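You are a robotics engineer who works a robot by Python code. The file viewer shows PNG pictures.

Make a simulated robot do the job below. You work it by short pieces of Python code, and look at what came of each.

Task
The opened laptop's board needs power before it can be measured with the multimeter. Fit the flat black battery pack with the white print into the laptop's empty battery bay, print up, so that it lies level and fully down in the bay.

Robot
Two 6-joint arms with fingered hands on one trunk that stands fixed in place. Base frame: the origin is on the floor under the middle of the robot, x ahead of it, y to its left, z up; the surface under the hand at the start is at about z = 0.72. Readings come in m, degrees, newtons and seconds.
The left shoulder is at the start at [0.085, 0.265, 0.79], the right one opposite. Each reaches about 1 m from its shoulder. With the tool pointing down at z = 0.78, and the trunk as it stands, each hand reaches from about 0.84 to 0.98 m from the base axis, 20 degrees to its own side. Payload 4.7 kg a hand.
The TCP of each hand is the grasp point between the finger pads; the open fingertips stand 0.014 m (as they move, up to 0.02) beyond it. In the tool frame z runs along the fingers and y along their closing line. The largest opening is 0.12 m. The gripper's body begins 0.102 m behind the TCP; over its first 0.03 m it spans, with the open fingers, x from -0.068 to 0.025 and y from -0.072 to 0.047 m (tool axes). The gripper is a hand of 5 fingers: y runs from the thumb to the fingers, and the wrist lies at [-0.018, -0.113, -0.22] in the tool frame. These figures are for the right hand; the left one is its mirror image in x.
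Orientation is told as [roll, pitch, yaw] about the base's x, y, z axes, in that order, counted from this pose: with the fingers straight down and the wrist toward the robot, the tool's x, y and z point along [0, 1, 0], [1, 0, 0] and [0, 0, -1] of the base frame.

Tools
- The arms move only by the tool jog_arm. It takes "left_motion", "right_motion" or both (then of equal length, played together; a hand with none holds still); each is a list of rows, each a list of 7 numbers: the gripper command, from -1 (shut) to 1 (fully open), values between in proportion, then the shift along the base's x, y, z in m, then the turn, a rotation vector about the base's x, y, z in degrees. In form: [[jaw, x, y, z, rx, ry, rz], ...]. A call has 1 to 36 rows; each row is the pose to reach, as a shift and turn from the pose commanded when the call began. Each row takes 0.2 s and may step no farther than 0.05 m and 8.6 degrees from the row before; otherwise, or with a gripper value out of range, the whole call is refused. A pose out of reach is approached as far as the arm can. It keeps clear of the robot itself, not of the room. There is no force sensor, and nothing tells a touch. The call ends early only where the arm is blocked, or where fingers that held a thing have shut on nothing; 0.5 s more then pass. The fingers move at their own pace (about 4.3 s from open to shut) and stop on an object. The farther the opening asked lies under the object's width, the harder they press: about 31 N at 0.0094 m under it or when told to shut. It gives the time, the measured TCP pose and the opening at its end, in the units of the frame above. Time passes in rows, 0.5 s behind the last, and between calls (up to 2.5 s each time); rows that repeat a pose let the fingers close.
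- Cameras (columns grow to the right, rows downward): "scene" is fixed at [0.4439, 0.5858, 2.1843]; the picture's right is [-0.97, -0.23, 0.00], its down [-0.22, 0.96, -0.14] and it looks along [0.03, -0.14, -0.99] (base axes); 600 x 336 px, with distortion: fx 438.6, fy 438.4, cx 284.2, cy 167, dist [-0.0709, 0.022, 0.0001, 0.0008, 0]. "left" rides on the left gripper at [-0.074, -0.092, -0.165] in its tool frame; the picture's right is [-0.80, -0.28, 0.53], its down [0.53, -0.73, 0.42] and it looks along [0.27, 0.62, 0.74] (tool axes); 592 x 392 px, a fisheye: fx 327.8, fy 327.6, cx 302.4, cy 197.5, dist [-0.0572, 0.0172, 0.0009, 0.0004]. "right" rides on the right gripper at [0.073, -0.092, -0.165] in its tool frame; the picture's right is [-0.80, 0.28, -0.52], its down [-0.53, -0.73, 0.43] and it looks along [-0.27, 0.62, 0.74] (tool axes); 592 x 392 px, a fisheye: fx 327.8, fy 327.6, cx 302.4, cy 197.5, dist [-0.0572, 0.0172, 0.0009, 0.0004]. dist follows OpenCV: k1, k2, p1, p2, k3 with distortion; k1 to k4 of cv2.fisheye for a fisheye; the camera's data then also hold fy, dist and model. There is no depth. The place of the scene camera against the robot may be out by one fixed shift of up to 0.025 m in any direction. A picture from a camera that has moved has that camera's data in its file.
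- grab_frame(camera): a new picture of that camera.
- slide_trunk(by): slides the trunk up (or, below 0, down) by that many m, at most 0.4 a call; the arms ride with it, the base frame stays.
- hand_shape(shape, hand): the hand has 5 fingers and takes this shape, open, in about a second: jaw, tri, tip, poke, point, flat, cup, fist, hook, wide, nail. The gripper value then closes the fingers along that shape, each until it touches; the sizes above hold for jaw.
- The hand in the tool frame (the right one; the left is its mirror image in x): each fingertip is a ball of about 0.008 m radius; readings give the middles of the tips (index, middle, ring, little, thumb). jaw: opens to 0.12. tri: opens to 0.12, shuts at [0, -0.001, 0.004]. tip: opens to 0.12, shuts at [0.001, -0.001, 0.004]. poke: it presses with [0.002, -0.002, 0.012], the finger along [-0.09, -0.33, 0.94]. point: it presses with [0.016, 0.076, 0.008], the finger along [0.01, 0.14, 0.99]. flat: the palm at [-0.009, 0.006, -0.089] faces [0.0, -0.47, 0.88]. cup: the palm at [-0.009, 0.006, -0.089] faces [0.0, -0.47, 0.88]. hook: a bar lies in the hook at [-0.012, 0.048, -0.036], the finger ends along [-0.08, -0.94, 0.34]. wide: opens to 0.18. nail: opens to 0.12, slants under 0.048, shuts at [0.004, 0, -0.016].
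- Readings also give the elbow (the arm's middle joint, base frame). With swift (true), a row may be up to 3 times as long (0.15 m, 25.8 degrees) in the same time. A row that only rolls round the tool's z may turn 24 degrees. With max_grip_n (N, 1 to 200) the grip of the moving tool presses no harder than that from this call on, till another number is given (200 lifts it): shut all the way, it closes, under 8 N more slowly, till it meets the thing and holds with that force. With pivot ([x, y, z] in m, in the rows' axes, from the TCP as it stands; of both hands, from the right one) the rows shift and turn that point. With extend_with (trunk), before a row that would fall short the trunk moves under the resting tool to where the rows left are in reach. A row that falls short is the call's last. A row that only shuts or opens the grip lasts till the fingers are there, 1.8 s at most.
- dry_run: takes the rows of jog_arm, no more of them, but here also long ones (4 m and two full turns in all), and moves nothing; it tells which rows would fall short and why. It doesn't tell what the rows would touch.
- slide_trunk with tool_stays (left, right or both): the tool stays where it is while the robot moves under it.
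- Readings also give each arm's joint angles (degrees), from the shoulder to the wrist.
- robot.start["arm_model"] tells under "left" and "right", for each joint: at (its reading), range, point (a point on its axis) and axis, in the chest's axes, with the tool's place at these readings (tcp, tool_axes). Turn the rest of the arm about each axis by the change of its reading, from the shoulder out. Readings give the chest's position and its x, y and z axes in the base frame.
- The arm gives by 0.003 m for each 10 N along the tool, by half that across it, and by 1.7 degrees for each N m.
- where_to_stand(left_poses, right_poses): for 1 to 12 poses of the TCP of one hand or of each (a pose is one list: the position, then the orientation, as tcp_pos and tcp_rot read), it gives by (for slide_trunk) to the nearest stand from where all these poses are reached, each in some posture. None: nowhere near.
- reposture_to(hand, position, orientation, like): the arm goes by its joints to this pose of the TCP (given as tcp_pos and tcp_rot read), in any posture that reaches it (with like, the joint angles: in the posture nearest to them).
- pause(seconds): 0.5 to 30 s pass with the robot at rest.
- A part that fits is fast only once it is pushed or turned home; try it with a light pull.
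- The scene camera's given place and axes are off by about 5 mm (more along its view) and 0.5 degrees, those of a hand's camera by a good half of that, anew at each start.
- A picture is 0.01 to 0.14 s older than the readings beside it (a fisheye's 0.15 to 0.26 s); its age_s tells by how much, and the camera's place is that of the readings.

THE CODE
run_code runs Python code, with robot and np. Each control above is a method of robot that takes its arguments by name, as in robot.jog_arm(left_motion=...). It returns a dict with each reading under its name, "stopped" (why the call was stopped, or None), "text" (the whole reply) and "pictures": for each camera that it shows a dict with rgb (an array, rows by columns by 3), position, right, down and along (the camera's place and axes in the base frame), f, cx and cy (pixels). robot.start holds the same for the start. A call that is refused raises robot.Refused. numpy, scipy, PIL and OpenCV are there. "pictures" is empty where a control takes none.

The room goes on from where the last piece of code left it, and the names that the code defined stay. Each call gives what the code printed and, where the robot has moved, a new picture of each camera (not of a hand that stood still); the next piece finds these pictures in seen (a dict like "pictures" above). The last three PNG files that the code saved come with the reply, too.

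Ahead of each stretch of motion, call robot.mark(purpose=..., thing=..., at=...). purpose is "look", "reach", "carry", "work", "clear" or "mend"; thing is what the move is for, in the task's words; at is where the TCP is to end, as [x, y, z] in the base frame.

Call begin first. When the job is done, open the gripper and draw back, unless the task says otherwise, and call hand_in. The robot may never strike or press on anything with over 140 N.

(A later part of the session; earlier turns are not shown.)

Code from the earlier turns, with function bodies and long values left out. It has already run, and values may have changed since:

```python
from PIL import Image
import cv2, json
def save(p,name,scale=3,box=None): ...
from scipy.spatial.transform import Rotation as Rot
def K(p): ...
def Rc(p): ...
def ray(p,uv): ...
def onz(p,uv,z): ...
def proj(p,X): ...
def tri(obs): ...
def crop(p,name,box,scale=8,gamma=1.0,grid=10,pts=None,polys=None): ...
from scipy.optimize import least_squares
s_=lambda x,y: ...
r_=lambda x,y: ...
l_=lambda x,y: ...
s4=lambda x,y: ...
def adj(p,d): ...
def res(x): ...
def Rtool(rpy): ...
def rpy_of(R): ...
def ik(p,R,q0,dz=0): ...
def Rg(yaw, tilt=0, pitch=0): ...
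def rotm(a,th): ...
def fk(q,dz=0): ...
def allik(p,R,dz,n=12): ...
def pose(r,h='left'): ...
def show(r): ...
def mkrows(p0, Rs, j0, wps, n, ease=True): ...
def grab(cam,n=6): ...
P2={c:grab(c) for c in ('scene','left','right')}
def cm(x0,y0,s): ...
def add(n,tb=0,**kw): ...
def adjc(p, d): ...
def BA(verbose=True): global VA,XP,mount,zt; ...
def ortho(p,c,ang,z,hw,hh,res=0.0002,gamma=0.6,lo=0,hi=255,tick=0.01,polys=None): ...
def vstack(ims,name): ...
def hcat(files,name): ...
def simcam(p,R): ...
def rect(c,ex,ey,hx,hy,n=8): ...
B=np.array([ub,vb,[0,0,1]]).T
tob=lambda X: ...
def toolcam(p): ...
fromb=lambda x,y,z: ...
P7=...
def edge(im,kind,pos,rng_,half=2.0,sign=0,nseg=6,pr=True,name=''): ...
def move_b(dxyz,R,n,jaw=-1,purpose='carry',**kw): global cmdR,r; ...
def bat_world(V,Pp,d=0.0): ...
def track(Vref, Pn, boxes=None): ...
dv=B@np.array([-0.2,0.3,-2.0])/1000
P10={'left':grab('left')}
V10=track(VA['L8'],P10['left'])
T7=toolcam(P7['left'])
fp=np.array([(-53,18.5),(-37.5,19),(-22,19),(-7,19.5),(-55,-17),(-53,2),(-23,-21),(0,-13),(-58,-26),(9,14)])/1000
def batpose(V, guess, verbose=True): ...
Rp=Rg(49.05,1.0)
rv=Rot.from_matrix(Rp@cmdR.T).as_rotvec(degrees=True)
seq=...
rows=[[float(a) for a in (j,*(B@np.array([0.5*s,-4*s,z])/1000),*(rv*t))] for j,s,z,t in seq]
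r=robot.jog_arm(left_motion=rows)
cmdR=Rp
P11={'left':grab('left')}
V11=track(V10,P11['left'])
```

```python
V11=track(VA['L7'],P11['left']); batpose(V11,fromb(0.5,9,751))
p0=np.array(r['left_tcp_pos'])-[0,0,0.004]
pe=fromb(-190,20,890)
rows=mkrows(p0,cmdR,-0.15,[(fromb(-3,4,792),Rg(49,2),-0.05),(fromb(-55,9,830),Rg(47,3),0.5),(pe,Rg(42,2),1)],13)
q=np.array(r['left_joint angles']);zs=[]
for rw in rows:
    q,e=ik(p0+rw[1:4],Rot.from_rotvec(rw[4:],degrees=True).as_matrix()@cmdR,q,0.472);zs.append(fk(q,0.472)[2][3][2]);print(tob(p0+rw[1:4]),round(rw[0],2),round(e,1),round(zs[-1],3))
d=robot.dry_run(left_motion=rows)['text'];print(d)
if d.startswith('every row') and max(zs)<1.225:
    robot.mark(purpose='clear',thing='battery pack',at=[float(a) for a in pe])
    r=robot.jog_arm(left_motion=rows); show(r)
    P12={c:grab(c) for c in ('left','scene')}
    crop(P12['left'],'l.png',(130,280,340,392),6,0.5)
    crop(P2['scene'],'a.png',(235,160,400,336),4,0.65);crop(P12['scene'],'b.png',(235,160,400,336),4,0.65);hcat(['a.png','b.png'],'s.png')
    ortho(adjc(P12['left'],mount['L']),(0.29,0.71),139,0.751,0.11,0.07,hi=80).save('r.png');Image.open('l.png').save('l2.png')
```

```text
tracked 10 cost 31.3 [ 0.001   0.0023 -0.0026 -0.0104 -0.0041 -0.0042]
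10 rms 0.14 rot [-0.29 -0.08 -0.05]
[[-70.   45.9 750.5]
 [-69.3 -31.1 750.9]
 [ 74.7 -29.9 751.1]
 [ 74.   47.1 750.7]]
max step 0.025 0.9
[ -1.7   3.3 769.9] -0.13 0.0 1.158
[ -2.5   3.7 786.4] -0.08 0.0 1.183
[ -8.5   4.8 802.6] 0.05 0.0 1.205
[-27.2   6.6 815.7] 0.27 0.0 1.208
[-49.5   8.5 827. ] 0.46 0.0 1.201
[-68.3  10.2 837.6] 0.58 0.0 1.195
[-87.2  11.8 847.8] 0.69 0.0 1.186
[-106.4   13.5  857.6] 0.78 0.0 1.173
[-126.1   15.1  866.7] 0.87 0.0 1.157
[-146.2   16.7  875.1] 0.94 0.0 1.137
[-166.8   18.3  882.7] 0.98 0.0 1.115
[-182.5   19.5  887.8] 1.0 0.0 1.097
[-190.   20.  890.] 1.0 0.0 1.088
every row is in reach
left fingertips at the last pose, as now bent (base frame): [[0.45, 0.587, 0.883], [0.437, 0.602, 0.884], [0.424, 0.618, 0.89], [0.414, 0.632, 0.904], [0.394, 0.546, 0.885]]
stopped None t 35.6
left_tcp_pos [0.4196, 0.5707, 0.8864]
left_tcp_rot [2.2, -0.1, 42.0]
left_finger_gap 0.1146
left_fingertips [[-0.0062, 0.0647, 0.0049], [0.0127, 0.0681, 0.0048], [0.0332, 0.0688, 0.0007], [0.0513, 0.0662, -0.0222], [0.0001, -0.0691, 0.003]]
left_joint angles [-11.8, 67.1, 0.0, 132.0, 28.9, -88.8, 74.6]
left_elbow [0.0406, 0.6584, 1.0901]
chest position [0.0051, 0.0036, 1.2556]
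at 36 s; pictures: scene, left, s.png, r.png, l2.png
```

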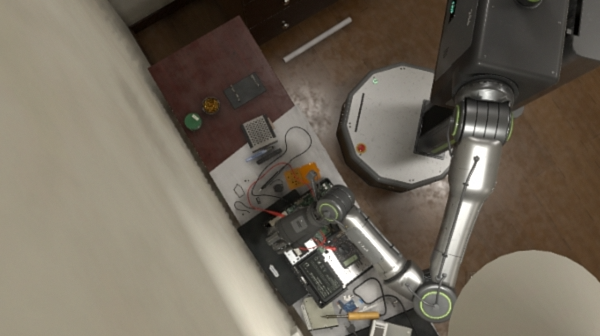

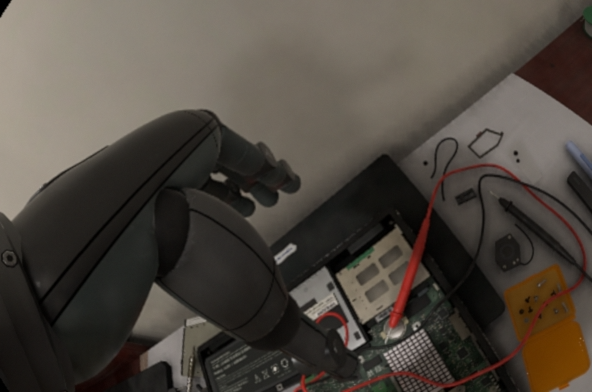

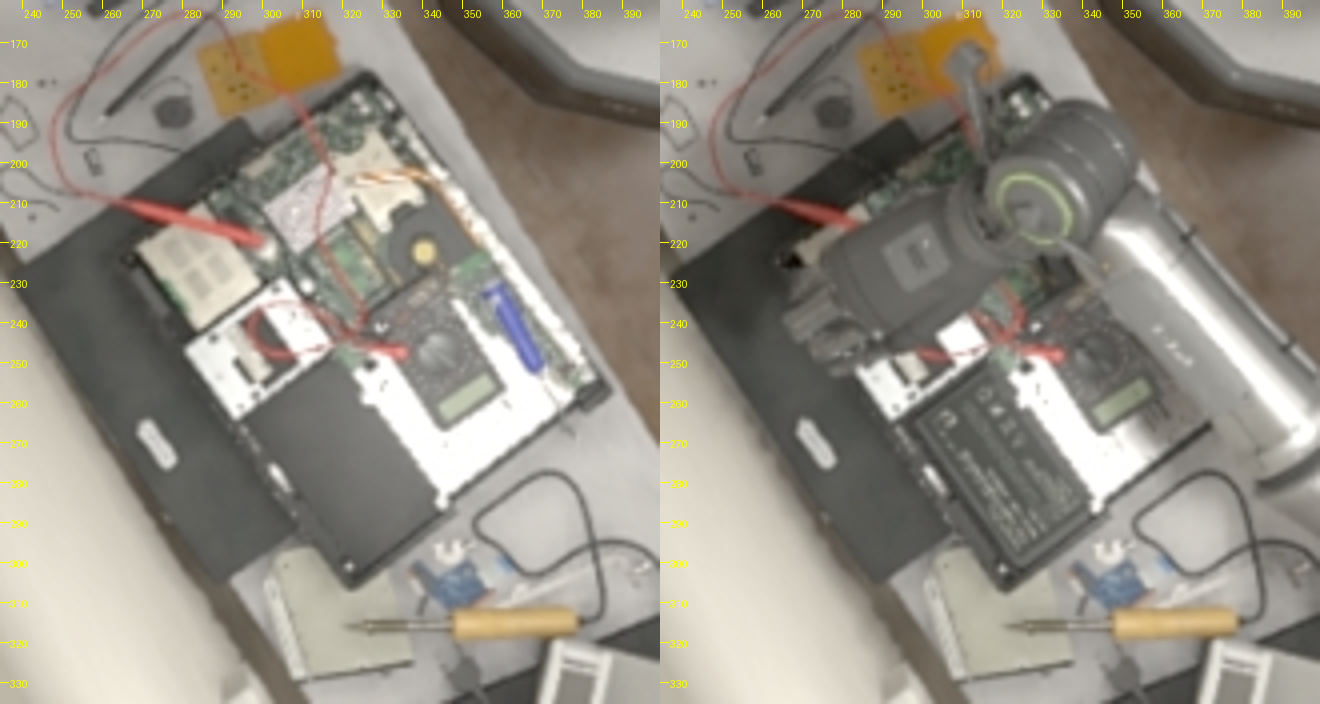

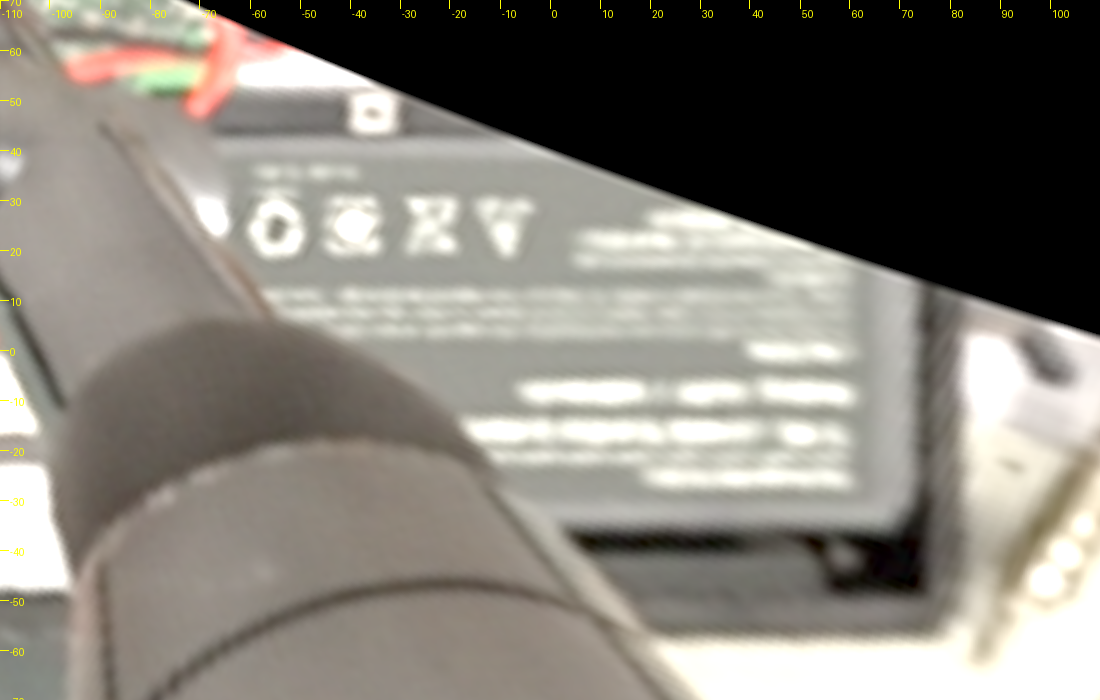

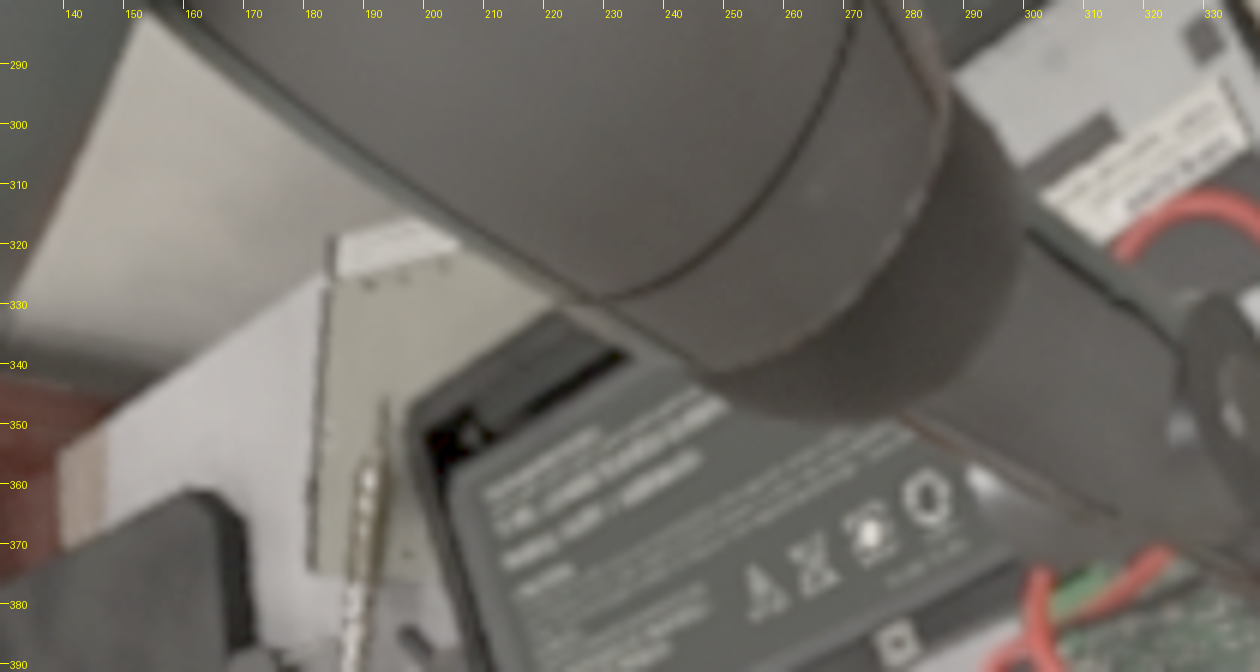

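Request:
hand_in()

```text
Handed in.
```

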